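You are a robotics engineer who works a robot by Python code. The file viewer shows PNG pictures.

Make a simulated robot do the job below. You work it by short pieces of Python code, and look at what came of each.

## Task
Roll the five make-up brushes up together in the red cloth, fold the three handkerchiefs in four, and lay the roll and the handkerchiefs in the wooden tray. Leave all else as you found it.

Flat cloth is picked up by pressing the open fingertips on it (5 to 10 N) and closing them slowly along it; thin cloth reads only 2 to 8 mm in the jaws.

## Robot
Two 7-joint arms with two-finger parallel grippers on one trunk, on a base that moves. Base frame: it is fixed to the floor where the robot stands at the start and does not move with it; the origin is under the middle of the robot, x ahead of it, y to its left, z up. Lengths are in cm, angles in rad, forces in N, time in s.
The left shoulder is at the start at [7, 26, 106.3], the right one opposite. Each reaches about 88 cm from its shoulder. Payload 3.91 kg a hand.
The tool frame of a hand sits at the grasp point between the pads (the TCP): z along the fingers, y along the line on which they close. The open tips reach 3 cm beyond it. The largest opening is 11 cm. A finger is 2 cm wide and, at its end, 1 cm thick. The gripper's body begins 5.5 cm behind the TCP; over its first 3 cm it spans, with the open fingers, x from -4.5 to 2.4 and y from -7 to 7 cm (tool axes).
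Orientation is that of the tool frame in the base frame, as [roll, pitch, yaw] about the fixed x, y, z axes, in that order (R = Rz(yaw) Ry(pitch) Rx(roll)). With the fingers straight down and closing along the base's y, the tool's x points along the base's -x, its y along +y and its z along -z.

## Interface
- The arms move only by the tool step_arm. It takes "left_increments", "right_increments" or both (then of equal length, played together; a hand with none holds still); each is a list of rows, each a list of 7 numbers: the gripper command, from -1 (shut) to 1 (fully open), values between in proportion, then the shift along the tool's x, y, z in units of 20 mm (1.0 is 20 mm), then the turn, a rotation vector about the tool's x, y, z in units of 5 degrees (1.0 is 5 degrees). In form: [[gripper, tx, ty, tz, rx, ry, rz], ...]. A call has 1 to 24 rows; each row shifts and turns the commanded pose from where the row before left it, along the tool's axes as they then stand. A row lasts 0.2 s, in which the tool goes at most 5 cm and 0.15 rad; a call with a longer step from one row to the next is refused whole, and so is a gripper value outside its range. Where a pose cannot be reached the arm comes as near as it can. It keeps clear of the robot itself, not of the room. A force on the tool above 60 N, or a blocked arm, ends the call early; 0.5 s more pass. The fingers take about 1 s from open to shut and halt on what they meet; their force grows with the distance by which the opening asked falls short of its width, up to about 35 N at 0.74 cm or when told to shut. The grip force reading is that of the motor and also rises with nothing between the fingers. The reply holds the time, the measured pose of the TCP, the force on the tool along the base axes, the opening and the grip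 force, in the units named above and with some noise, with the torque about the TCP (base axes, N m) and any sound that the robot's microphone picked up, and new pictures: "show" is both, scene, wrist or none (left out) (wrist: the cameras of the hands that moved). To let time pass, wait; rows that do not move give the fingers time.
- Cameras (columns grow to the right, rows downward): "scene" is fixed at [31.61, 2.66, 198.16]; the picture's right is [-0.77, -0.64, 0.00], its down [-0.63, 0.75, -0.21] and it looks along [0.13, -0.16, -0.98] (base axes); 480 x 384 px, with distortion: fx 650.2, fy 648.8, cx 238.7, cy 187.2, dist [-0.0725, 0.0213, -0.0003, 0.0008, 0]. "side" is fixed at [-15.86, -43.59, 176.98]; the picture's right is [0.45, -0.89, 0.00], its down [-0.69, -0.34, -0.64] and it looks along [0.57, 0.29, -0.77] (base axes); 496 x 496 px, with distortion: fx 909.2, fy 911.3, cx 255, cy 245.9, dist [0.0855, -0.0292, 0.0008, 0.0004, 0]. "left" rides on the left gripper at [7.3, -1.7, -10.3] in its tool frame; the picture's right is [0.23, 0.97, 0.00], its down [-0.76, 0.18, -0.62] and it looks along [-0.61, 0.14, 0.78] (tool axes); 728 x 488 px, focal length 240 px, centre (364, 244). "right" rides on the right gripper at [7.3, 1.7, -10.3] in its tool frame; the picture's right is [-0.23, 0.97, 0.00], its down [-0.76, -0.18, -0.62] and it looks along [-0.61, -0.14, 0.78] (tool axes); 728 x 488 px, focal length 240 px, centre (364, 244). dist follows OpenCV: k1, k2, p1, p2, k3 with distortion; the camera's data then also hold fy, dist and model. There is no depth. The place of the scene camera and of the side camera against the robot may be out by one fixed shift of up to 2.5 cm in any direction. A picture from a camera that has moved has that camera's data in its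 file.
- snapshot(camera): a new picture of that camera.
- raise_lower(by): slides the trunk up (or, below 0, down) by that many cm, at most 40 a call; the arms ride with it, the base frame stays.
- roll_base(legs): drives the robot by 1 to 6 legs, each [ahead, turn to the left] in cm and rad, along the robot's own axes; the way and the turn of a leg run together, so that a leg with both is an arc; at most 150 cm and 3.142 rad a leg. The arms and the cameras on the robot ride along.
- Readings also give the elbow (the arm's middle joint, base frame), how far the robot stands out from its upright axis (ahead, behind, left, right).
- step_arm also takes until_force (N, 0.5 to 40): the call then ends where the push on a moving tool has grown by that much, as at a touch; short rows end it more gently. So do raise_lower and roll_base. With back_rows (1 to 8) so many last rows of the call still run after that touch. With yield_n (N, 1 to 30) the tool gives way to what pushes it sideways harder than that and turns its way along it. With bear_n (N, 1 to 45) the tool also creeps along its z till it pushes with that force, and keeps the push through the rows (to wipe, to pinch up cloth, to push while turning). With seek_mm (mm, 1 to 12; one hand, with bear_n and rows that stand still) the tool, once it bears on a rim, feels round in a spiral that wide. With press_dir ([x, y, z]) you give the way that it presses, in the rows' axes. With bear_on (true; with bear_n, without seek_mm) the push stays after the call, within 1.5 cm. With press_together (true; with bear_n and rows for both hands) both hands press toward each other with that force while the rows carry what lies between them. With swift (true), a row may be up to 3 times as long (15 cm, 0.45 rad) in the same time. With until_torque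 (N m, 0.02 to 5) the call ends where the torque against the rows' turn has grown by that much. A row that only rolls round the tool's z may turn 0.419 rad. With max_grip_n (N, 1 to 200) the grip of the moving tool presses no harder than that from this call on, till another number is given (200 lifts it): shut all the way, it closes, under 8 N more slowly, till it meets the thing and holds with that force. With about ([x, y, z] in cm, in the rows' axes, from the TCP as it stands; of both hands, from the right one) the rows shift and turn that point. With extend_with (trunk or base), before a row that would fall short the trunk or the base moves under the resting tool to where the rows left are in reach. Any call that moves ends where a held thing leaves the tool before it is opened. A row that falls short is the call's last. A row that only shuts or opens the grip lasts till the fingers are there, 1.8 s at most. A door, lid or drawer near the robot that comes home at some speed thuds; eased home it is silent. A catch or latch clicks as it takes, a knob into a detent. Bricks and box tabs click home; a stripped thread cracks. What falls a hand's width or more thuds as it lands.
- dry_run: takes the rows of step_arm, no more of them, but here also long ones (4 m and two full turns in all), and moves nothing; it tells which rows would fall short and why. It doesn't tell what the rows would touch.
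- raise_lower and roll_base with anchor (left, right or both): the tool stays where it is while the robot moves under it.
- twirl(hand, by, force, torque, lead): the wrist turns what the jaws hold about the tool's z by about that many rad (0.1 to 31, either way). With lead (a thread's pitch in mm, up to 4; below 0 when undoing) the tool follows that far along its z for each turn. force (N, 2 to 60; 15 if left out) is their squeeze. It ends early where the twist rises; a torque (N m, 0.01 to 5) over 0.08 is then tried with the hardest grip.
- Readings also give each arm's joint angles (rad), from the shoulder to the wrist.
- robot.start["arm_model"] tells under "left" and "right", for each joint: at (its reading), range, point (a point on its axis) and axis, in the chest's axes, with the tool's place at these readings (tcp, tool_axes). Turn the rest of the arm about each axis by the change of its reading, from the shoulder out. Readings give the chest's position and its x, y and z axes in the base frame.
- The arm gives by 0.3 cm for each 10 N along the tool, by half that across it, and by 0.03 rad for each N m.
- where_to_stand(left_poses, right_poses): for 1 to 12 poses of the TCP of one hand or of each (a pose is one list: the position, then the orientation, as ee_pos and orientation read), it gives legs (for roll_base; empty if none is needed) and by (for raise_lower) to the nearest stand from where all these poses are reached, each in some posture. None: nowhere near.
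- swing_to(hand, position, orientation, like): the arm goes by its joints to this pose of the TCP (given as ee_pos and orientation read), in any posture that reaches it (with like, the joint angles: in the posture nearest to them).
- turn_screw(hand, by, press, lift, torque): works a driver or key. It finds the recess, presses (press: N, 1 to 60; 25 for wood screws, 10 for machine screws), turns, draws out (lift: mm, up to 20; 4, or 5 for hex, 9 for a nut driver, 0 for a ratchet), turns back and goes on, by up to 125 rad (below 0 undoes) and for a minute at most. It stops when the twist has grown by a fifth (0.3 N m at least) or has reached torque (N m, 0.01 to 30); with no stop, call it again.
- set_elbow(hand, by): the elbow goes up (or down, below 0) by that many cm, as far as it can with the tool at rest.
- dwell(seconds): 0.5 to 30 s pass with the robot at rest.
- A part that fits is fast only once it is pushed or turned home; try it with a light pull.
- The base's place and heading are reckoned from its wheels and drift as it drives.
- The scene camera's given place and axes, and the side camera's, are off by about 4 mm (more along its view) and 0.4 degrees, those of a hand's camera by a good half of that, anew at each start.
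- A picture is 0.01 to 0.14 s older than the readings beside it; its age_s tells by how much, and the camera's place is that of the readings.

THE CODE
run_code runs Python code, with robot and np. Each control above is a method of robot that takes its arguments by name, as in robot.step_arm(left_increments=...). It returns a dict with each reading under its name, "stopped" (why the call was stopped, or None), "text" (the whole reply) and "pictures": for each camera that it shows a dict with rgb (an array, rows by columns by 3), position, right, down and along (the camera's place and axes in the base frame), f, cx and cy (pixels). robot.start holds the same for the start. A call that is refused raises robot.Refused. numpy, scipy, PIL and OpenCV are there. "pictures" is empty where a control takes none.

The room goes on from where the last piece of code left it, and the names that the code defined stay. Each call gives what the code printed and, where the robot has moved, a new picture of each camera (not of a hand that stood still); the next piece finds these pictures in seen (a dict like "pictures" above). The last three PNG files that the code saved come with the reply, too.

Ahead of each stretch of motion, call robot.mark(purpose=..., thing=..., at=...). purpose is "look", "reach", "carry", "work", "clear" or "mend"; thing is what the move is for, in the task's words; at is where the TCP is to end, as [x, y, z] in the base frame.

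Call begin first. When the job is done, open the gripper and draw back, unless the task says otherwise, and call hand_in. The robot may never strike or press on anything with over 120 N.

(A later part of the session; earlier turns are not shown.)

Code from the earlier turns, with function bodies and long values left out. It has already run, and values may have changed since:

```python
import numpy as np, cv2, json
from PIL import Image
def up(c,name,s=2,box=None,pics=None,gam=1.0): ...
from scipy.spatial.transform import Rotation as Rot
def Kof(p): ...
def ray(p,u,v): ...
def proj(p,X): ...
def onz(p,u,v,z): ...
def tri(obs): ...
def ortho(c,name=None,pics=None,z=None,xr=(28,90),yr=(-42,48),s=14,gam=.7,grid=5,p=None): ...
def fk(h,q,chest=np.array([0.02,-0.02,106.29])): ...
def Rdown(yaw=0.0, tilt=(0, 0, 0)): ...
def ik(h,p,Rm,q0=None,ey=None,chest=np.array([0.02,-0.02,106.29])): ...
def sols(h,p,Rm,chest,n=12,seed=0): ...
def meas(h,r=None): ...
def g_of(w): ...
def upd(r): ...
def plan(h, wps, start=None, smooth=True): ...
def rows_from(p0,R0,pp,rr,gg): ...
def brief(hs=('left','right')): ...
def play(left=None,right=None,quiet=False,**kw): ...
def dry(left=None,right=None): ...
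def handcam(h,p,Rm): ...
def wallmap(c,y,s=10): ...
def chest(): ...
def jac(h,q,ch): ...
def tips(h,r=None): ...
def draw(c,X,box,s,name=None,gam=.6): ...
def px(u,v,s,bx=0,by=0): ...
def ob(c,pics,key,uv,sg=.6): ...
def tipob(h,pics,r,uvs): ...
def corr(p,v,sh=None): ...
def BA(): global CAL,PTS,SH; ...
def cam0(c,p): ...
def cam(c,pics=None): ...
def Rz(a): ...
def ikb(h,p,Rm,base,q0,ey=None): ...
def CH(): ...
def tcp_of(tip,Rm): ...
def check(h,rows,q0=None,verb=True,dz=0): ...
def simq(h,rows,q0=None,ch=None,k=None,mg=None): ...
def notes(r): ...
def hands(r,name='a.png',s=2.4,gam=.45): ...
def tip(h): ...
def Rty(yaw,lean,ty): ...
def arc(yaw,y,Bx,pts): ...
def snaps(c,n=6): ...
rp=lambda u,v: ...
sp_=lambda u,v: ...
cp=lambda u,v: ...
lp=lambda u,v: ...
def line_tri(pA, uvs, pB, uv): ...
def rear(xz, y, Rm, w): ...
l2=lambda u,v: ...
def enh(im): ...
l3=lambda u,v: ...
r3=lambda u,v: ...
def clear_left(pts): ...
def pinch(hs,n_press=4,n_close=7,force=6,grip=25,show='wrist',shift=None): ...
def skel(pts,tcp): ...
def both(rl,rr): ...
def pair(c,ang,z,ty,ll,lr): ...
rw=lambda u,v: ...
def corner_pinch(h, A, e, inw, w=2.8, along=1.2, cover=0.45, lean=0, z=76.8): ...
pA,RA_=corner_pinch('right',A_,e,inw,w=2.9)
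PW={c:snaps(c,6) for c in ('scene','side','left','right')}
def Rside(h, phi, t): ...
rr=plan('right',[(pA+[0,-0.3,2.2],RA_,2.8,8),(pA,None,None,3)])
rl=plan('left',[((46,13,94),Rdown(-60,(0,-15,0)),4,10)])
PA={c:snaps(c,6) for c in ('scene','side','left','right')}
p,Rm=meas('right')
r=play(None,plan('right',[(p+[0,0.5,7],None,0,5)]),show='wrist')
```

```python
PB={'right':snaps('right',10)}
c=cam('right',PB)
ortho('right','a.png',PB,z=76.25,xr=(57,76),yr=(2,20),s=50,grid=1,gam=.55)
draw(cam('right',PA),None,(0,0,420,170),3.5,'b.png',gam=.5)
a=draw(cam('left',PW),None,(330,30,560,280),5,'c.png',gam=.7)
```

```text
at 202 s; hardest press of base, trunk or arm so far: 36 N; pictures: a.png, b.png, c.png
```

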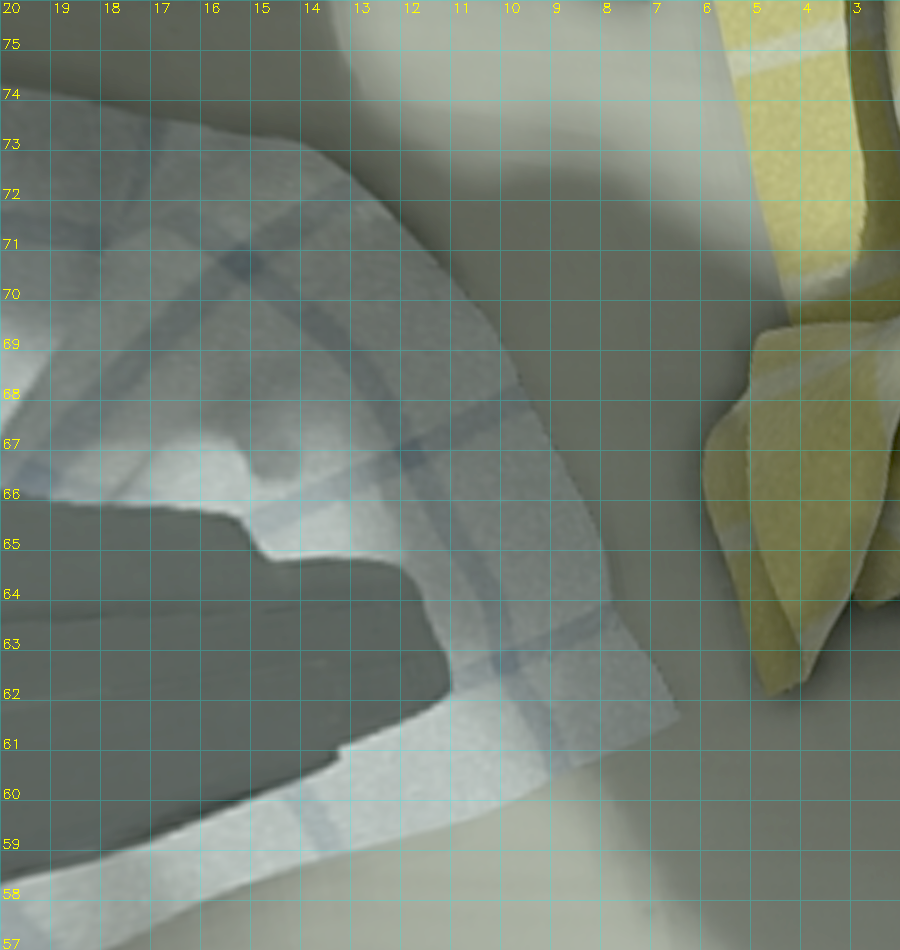

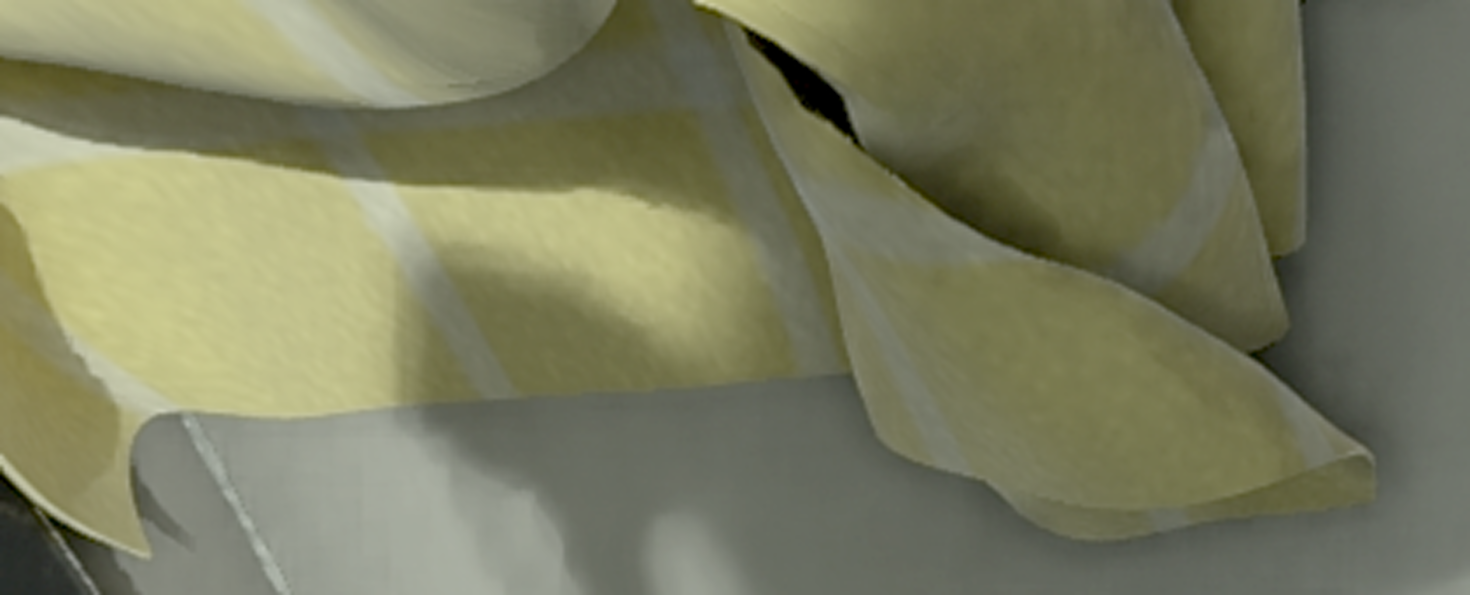

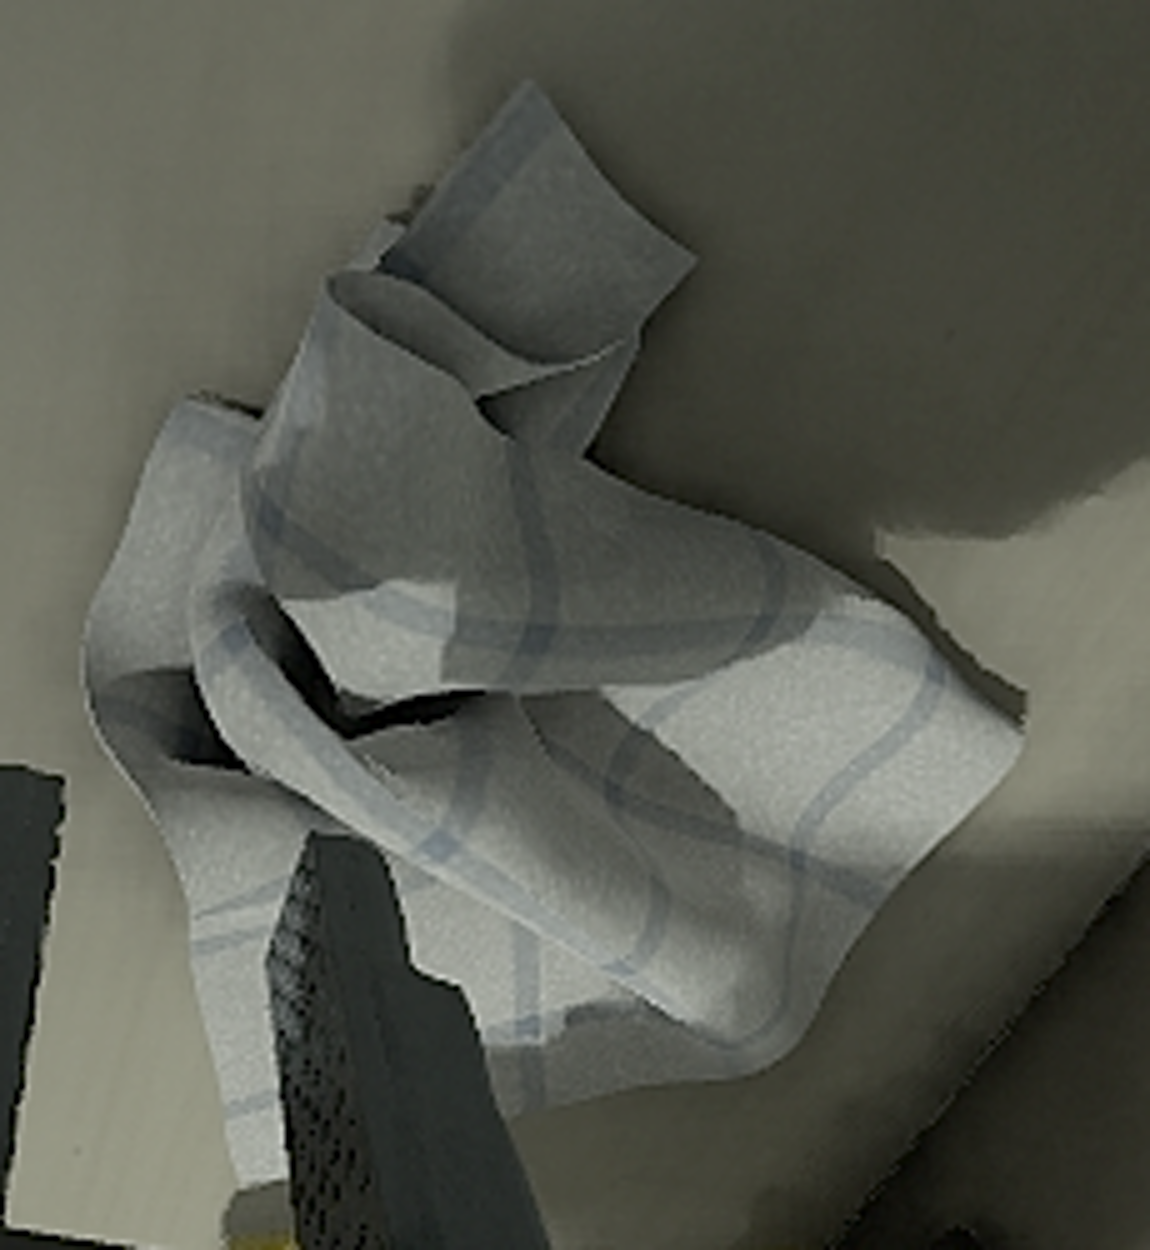

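```python
A=np.array([61.72,6.42,76.25]);inw=np.array([0.9,0.44,0]);inw/=np.linalg.norm(inw);e=np.array([-inw[1],inw[0],0])
pA,RA_=corner_pinch('right',A,e,inw,w=4.6,along=0.65,cover=0.5,z=76.7)
print(pA)
rr=plan('right',[(pA+[0,0,1.5],RA_,4.6,5),(pA,None,None,2)])
if both(None,rr):
    robot.mark(purpose='mend',thing='near corner of the white handkerchief (first pinch missed)',at=[float(x) for x in pA])
    r=play(None,rr,show='wrist');a=draw(cam('right',r['pictures']),None,(230,80,480,300),3.5)
    r=pinch(['right'],n_press=4,n_close=10,force=7)
    b=draw(cam('right',r['pictures']),None,(230,80,480,300),3.5);Image.fromarray(np.hstack([a,b])).save('a.png')
```

```text
[63.95  8.23 79.7 ]
right: end elbow [ 44.91 -10.04 107.57] q [ 1.89 -0.31 -2.44  0.7  -1.09  0.91  0.99] err 0.00 elbow ymax/xmax -9.8/44.9
arm-arm min 13.7 end 13.9
dry: every row is in reach
right pos [63.92  8.23 79.64] F [ 0.3 -0.5 -0.3] w 4.59 gf 0.1 elb [ 44.9 -10.4 108.5] q [ 1.92 -0.3  -2.5   0.77 -0.97  0.95  1.09]
STOPPED: stopped in row 13 (right hand): the held thing left the tool; the commanded pose is now the measured one
right pos [63.97  8.31 79.13] F [ 0.5 -0.6  0. ] w 0.2 gf 21.1 elb [ 45.  -10.3 108.1] q [ 1.9  -0.3  -2.49  0.76 -0.97  0.94  1.09]
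at 208 s; hardest press of base, trunk or arm so far: 36 N; pictures: scene, right, side, a.png
```

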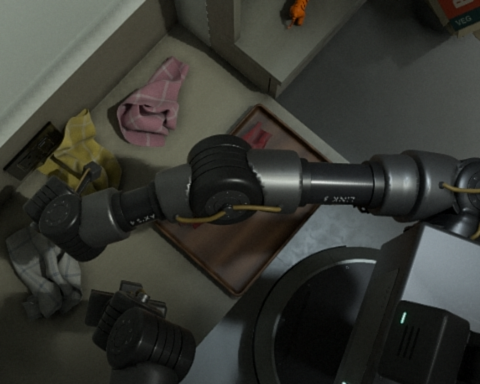

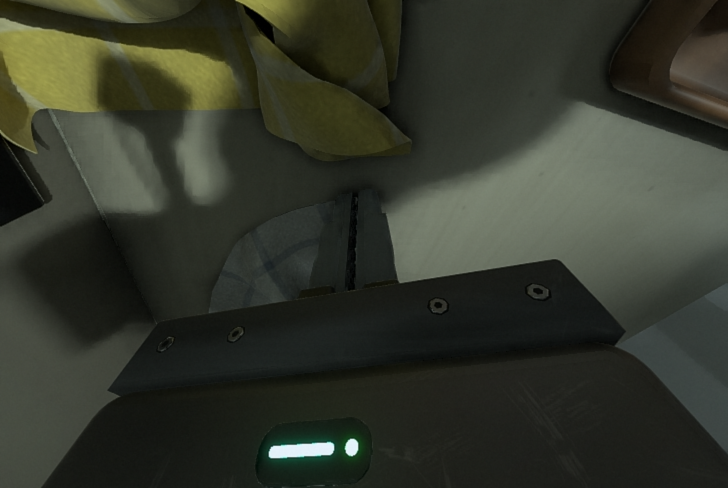

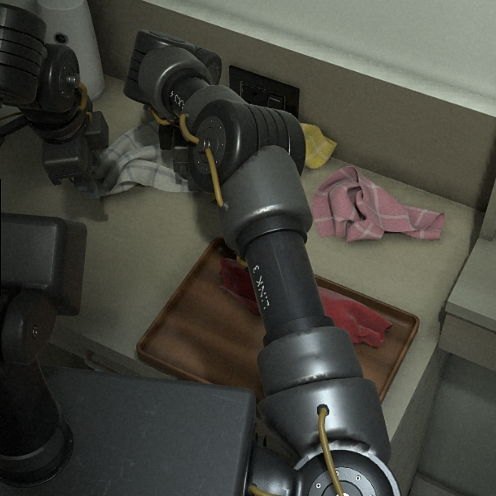

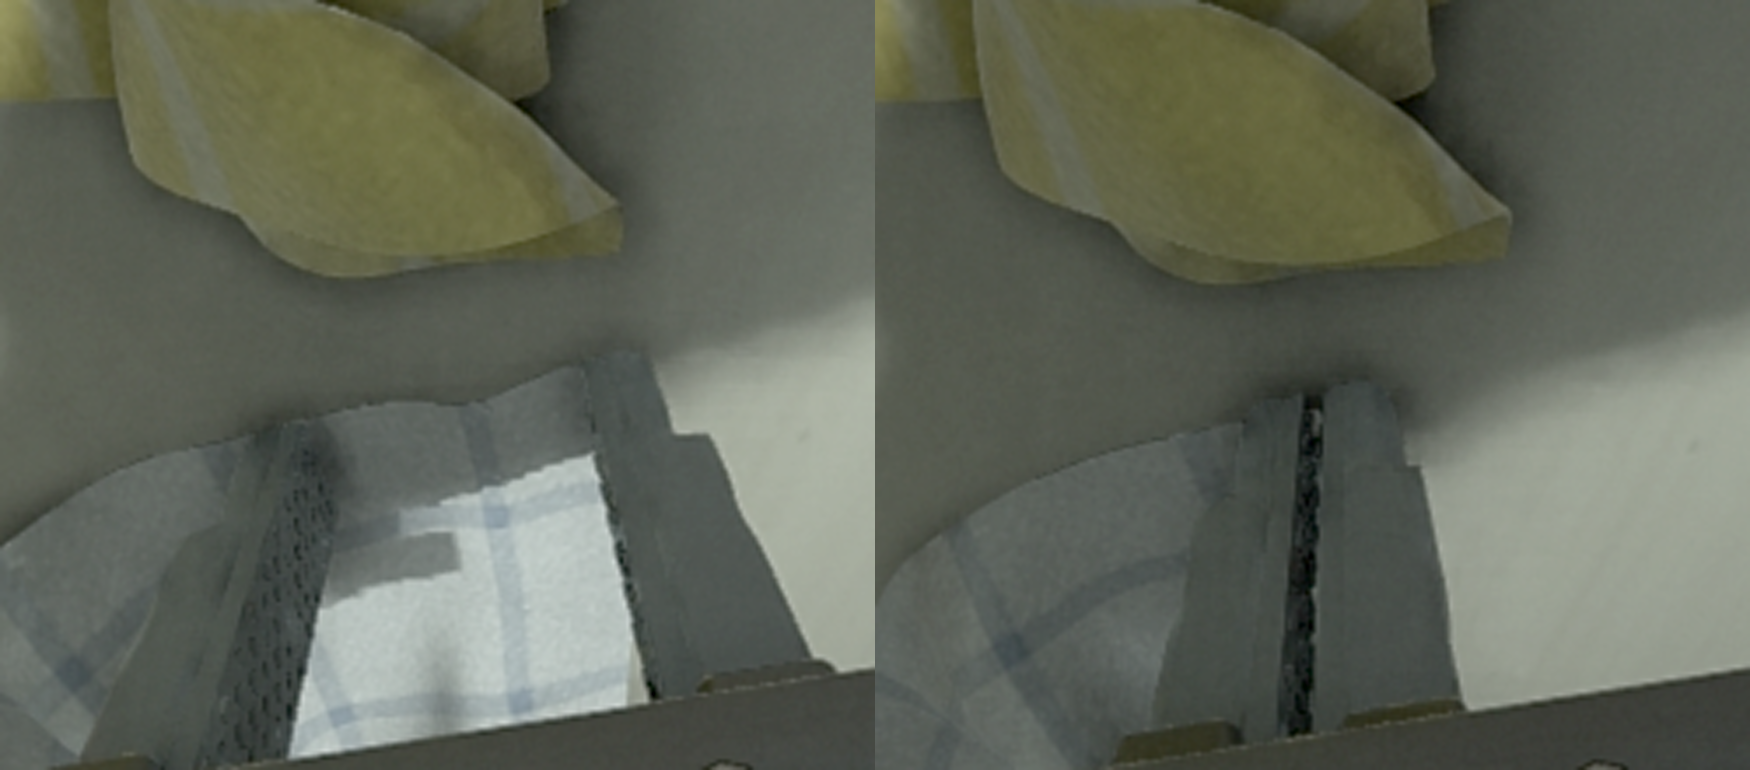

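```python
p,Rm=meas('right')
RH=Rdown(105,(15,0,0))
rr=plan('right',[((63,8.5,91),Rm,0,6),((60,4,107),Rdown(110,(8,0,0)),0,7),((56,-6,119.5),RH,0,9)])
if both(None,rr):
    robot.mark(purpose='carry',thing='white handkerchief, lifted by a corner to hang free',at=[56,-6,119.5])
    r=play(None,rr,max_grip_n=30)
```

```text
right: end elbow [ 33.28 -26.16 132.14] q [ 2.71 -0.01 -2.53  1.04 -1.08  1.49  1.1 ] err 1.57 elbow ymax/xmax -8.2/44.9
arm-arm min 12.8 end 28.8
dry: right hand would fall short: row 6 (row 6: joint 3 at its end (1 is at the shoulder); short by 0.9 cm and 0.0 rad; another posture of the arm reaches the last pose; with extend_with the robot looks for a place from which the rows are in reach)
at 208 s; hardest press of base, trunk or arm so far: 36 N; pictures: scene, side
```

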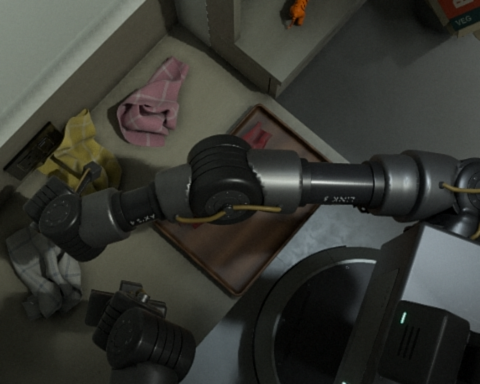

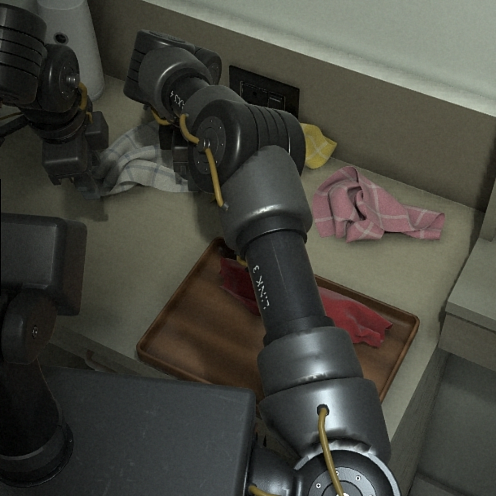

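```python
RH=Rdown(105,(18,-5,0))
rr=plan('right',[((63,8.3,91),Rdown(113,(10,-4,0)),0,6),((60,4,107),Rdown(110,(18,-7,0)),0,7),((56,-6,119.5),RH,0,9)])
if both(None,rr):
    robot.mark(purpose='carry',thing='white handkerchief, lifted by a corner to hang free',at=[56,-6,119.5])
    r=play(None,rr,max_grip_n=30)
```

```text
right: end elbow [ 34.55 -29.13 132.05] q [ 2.69  0.09 -2.29  1.09 -1.26  1.24  1.06] err 0.00 elbow ymax/xmax -11.4/46.3
arm-arm min 14.8 end 28.6
dry: every row is in reach
right pos [ 55.9   -6.12 119.32] F [ 0.7 -0.2 -0.6] w 0.2 gf 35.5 elb [ 34.5 -29.9 132.2] q [ 2.7   0.11 -2.27  1.13 -1.23  1.22  1.11]
at 213 s; hardest press of base, trunk or arm so far: 36 N; pictures: scene, right, side
```

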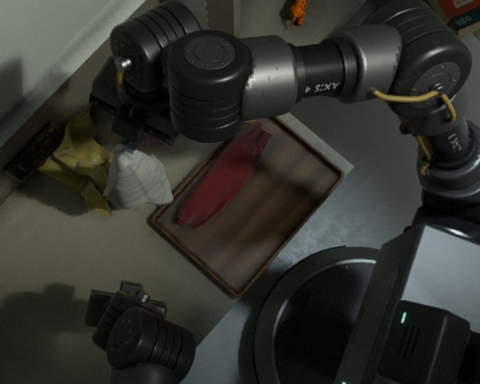

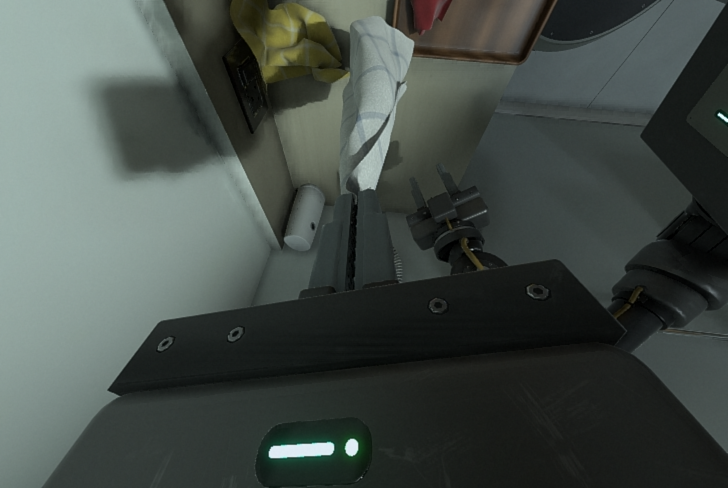

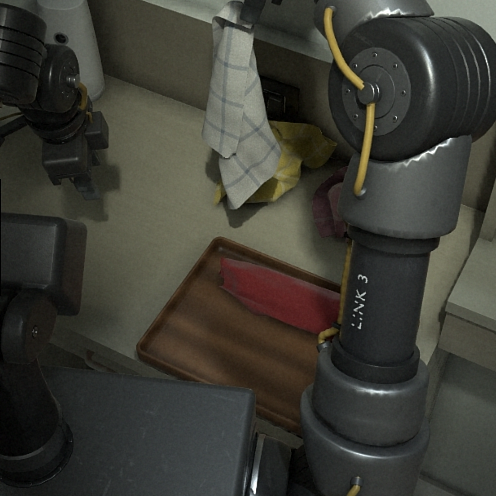

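```python
PH={c:snaps(c,8) for c in ('scene','side','left','right')}
a=draw(cam('side',PH),None,(180,0,310,220),5.5,gam=.8); b=draw(cam('right',PH),None,(310,0,440,220),5.5,gam=.9)
Image.fromarray(np.hstack([a,b])).save('a.png')
draw(cam('scene',PH),None,(80,110,200,230),8,'b.png',gam=.7)
draw(cam('left',PH),None,(0,0,728,488),1.6,'c.png',gam=.55)
```

```text
at 214 s; hardest press of base, trunk or arm so far: 36 N; pictures: a.png, b.png, c.png
```

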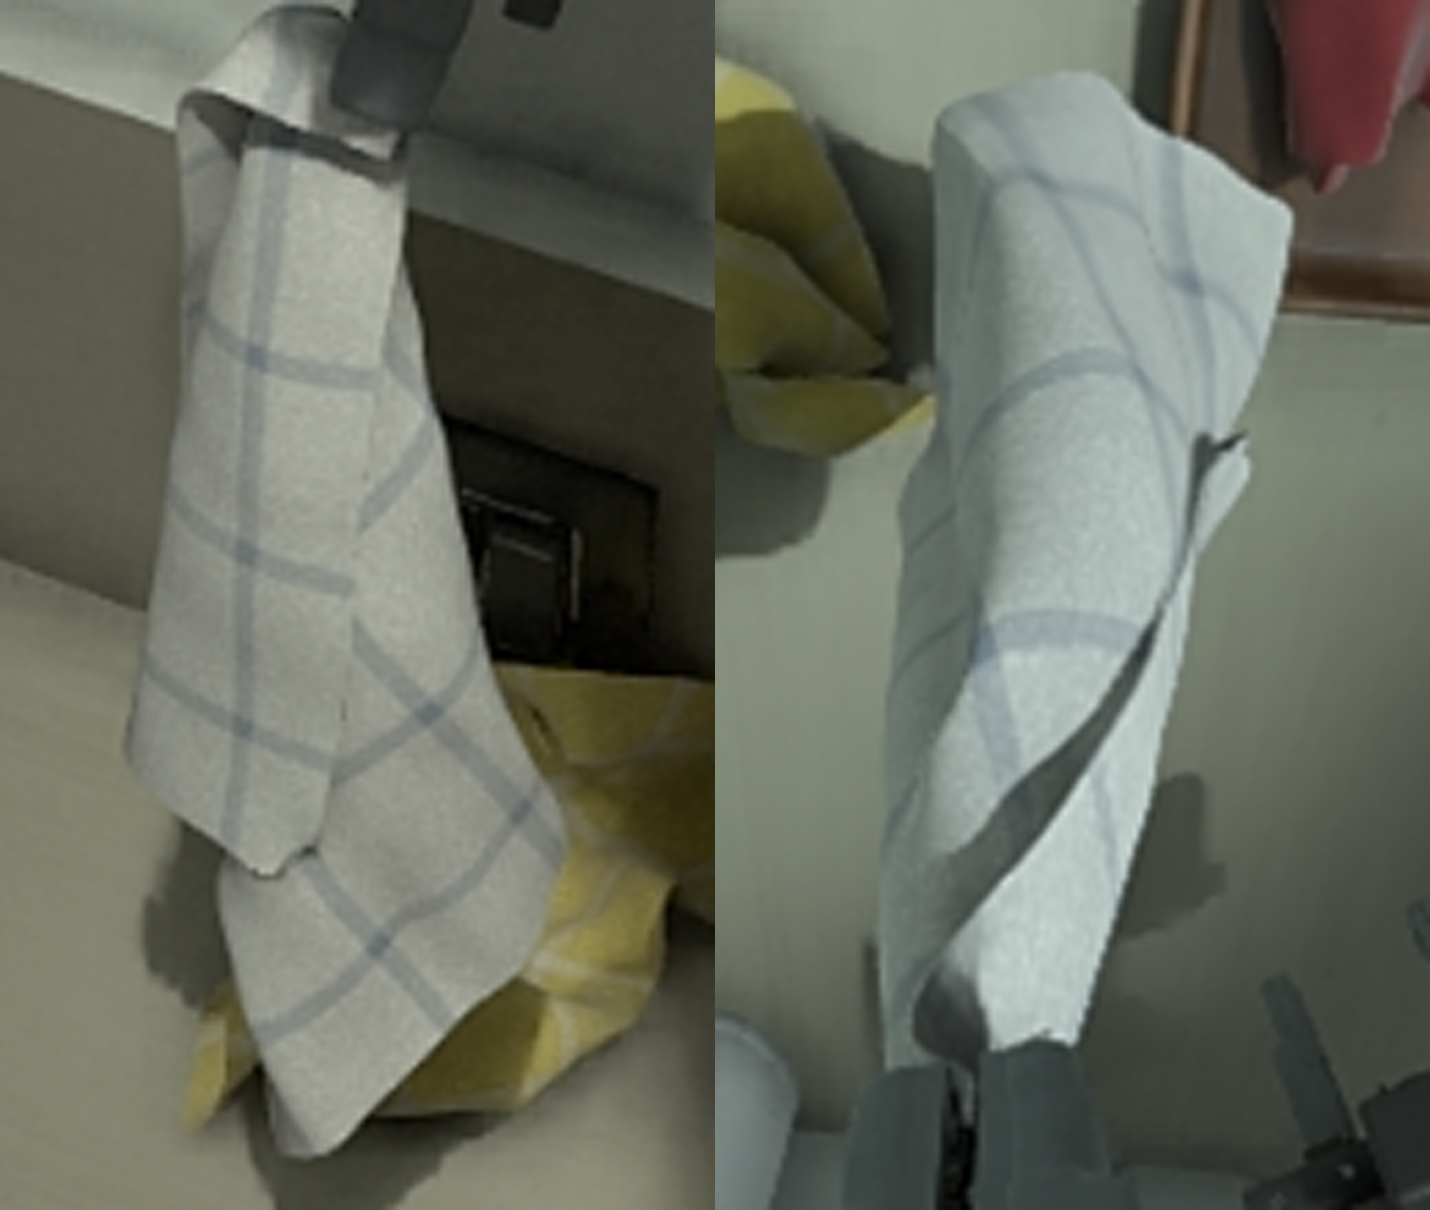

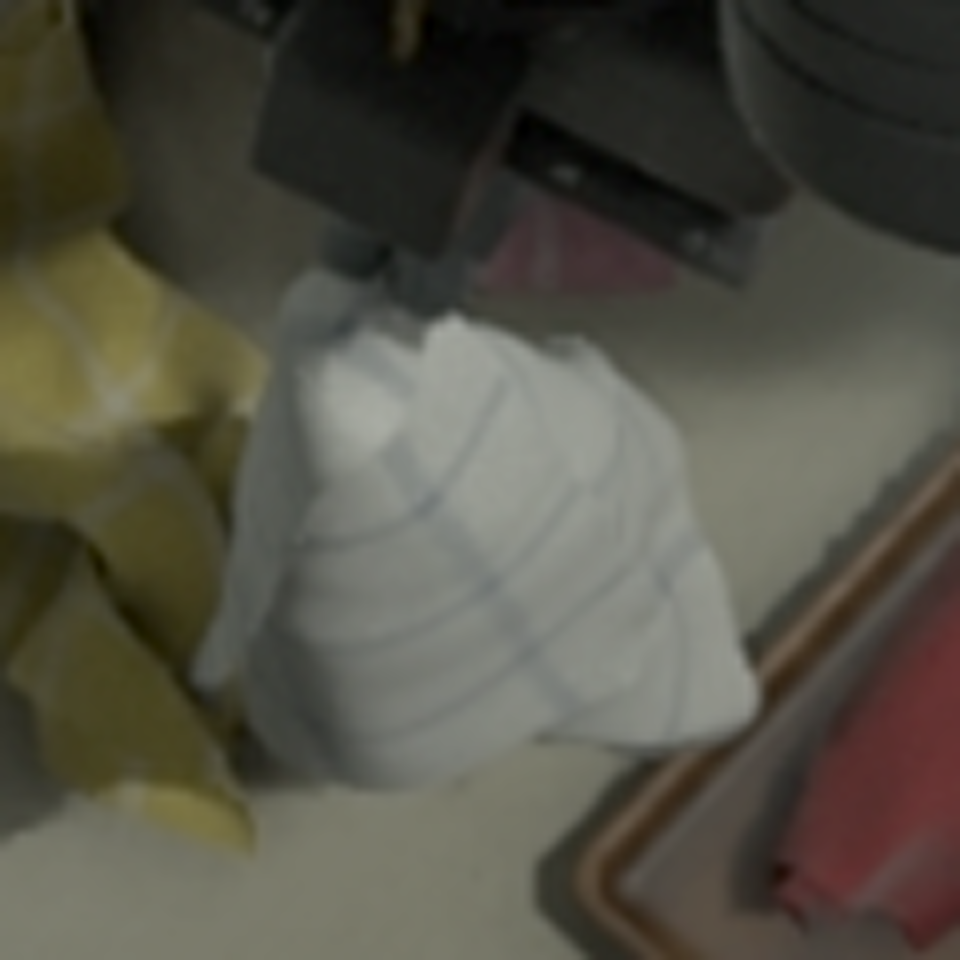

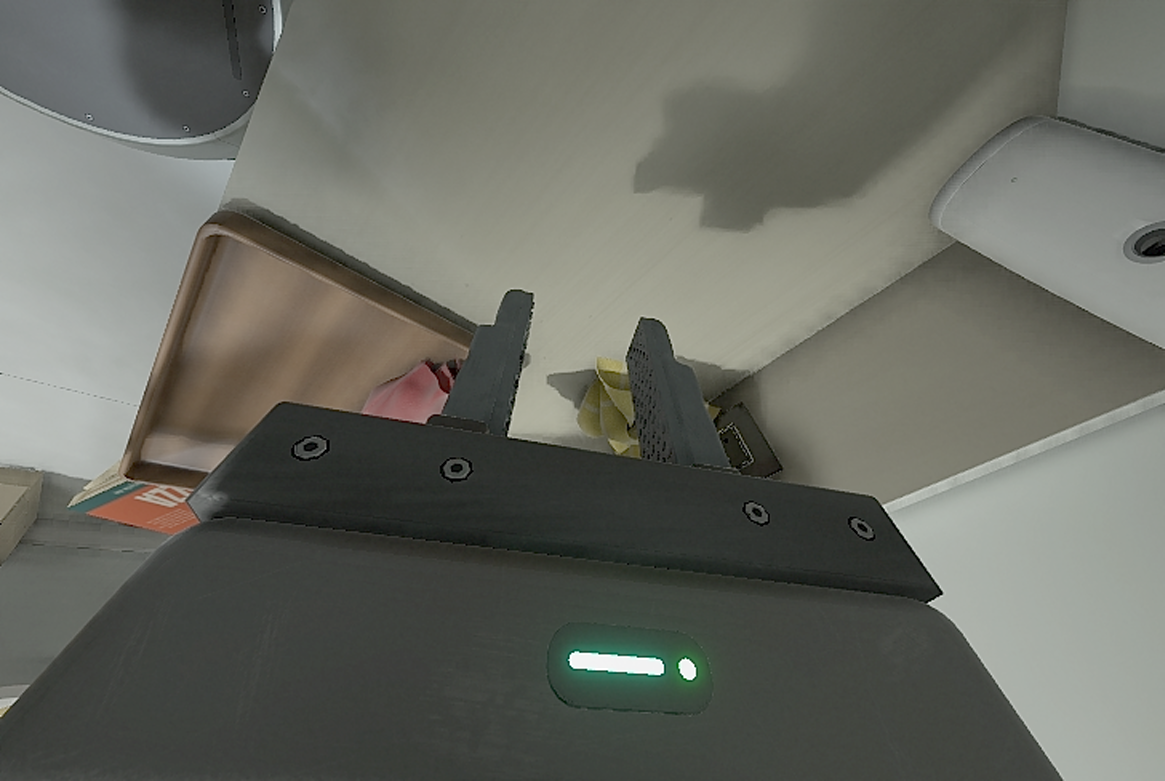

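```python
S,Rr,Sc=cam('side',PH),cam('right',PH),cam('scene',PH)
s_=lambda u,v:(S,*px(u,v,5.5,180,0)); r_=lambda u,v:(Rr,*px(u-715,v,5.5,310,0)); c_=lambda u,v:(Sc,*px(u,v,8,80,110))
print('tip',tip('right'))
print('D1',tri([s_(268,872),r_(1248,465),c_(600,708)]))
print('D2',tri([s_(315,845),r_(1240,435),c_(640,680)]))
print('cross 4',tri([s_(243,730),c_(525,655)]))
print('cross 3',tri([s_(246,553),c_(490,590)]))
print('cross 2',tri([s_(257,358),c_(428,510)]))
print('edge3',tri([s_(352,587),c_(578,485)]))
print('left low',tri([s_(128,755),c_(350,785)]))
print('B',tri([r_(903,500),c_(200,682)]))
print('C',tri([s_(310,1155),r_(1290,215),c_(752,700)]))
print('bulge',tri([s_(565,850),r_(1080,75)]))
```

```text
tip [ 56.17  -5.18 116.48]
D1 (array([53.4 , -3.25, 96.56]), [0.44, 0.34, 0.51])
D2 (array([53.43, -4.23, 97.59]), [0.69, 0.18, 0.79])
cross 4 (array([54.51, -2.48, 99.85]), [0.11, 0.11])
cross 3 (array([ 54.56,  -2.68, 105.05]), [0.14, 0.14])
cross 2 (array([ 55.12,  -2.77, 109.92]), [0.18, 0.18])
edge3 (array([ 54.65,  -5.21, 105.  ]), [0.13, 0.13])
left low (array([56.34,  1.6 , 95.84]), [0.04, 0.04])
B (array([62.14,  1.86, 87.53]), [0.31, 0.31])
C (array([52.55, -5.28, 89.13]), [0.21, 0.04, 0.18])
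bulge (array([56.82, -9.42, 97.19]), [0.1, 0.1])
at 214 s; hardest press of base, trunk or arm so far: 36 N; pictures: none, as the robot has not moved
```

```python
print(onz(*c_(200,682),97), onz(*r_(903,500),97))
def turnz(d): return Rot.from_euler('z',d,degrees=True).as_matrix()
p,Rm=meas('right')
RH2=turnz(12)@Rm; pH2=tcp_of((57,-13,113),RH2)
rr=plan('right',[(pH2,RH2,0,12)])
for phi,t,T in [(-72,48,(56.5,1,94)),(-72,42,(56.5,1,94)),(-80,45,(57.5,1,94))]:
    RL=Rside('left',phi,t)
    rl=plan('left',[(tcp_of(T,RL),RL,3.2,12)]);both(rl,rr)
```

```text
[59.71  2.04 97.  ] [60.15 -2.62 97.  ]
left: end elbow [ 28.94  35.89 111.71] q [ 1.94  0.35 -1.68  1.56 -0.68  0.52  1.58] err 0.00 elbow ymax/xmax 35.9/28.9 gaps wall/dryer [-0.99  0.86]
right: end elbow [ 36.67 -38.12 130.98] q [ 2.7   0.34 -2.25  1.34 -1.25  1.14  0.87] err 0.00 elbow ymax/xmax -30.4/36.7
arm-arm min 29.3 end 32.6
dry: every row is in reach
left: end elbow [ 29.39  33.71 113.83] q [ 2.    0.29 -1.72  1.51 -0.76  0.56  1.57] err 0.00 elbow ymax/xmax 33.8/29.4 gaps wall/dryer [1.13 1.18]
right: end elbow [ 36.67 -38.12 130.98] q [ 2.7   0.34 -2.25  1.34 -1.25  1.14  0.87] err 0.00 elbow ymax/xmax -30.4/36.7
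arm-arm min 29.1 end 31.6
dry: every row is in reach
left: end elbow [ 30.41  32.83 112.81] q [ 1.97  0.26 -1.74  1.38 -0.73  0.72  1.4 ] err 0.00 elbow ymax/xmax 34.0/30.4 gaps wall/dryer [0.86 0.87]
right: end elbow [ 36.67 -38.12 130.98] q [ 2.7   0.34 -2.25  1.34 -1.25  1.14  0.87] err 0.00 elbow ymax/xmax -30.4/36.7
arm-arm min 29.2 end 32.2
dry: every row is in reach
at 214 s; hardest press of base, trunk or arm so far: 36 N; pictures: scene, side
```

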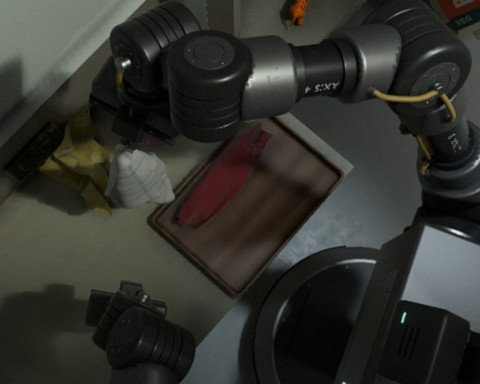

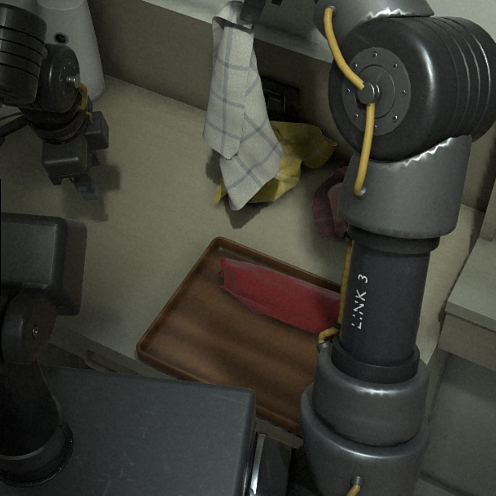

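```python
S0=cam('scene',PH)
print([onz(S0,u,v,86).round(1) for u,v in [(218,55),(240,42),(280,82)]])
RH2=turnz(12)@Rot.from_euler('x',-5,degrees=True).as_matrix()@Rm; pH2=tcp_of((58,-17,113),RH2)
rr=plan('right',[(pH2,RH2,0,13)])
for phi,t,T in [(-78,45,(58.5,-3,94))]:
    RL=Rside('left',phi,t)
    rl=plan('left',[(tcp_of((52,3,92),Rside('left',-68,25)),Rside('left',-68,25),3.5,6),(tcp_of(T,RL),RL,3.2,7)]);both(rl,rr)
o=check('right',rr);print(o[-1][1].round(0))
```

```text
[array([ 64.7, -31. ,  86. ]), array([ 63.3, -35.6,  86. ]), array([ 52.7, -34.3,  86. ])]
left: end elbow [ 31.82  30.15 112.78] q [ 1.96  0.18 -1.72  1.35 -0.72  0.65  1.48] err 0.00 elbow ymax/xmax 32.9/31.8 gaps wall/dryer [1.98 1.99]
right: end elbow [ 35.27 -37.09 131.92] q [ 2.74  0.29 -2.41  1.3  -1.32  1.2   0.67] err 0.00 elbow ymax/xmax -30.2/35.3
arm-arm min 28.6 end 31.7
dry: every row is in reach
right: end elbow [ 35.27 -37.09 131.92] q [ 2.74  0.29 -2.41  1.3  -1.32  1.2   0.67] err 0.00 elbow ymax/xmax -30.2/35.3
[[ 14. -27.  99.]
 [ 17. -34.  99.]
 [ 22. -36. 109.]
 [ 35. -37. 132.]
 [ 50. -20. 138.]
 [ 57. -22. 134.]
 [ 57. -21. 129.]]
at 214 s; hardest press of base, trunk or arm so far: 36 N; pictures: scene, side
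```

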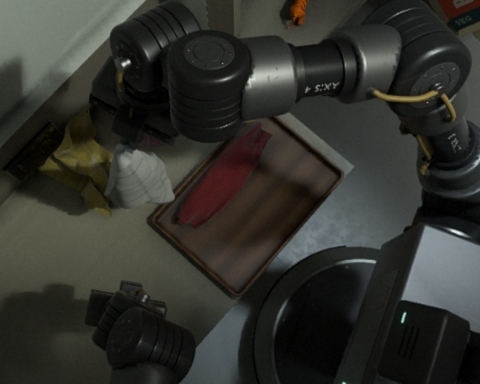

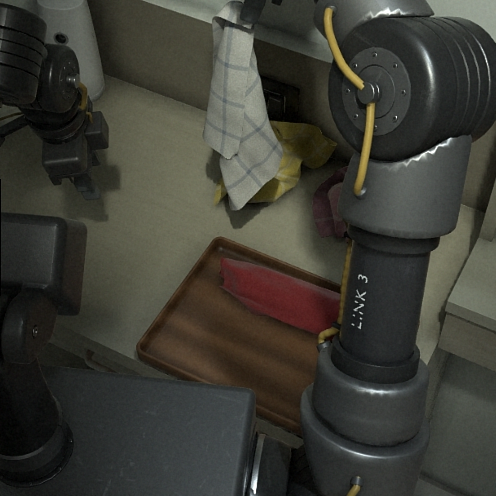

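```python
robot.mark(purpose='reach',thing='second corner of the white handkerchief',at=[58,-1,96])
r=play(rl,rr)
robot.dwell(seconds=0.8)
PH2={c:snaps(c,8) for c in ('scene','side','left','right')}
draw(cam('left',PH2),None,(240,40,500,300),4.5,'a.png',gam=.6)
a=draw(cam('side',PH2),None,(210,20,380,260),5,gam=.8); b=draw(cam('right',PH2),None,(290,0,460,240),5,gam=.9)
Image.fromarray(np.hstack([a,b])).save('b.png')
draw(cam('scene',PH2),None,(100,60,240,200),7,'c.png',gam=.7)
```

```text
left pos [58.01 -0.9  96.21] F [0.4 0.3 0. ] w 3.37 gf 0.1 elb [ 31.9  30.2 112.6] q [ 1.95  0.18 -1.7   1.35 -0.75  0.64  1.47]
right pos [ 57.87 -17.8  115.96] F [ 0.6 -0.6 -0.3] w 0.2 gf 34.4 elb [ 34.3 -37.1 132.4] q [ 2.77  0.28 -2.48  1.34 -1.19  1.24  0.75]
at 218 s; hardest press of base, trunk or arm so far: 36 N; pictures: scene, right, left, side, a.png, b.png, c.png
```

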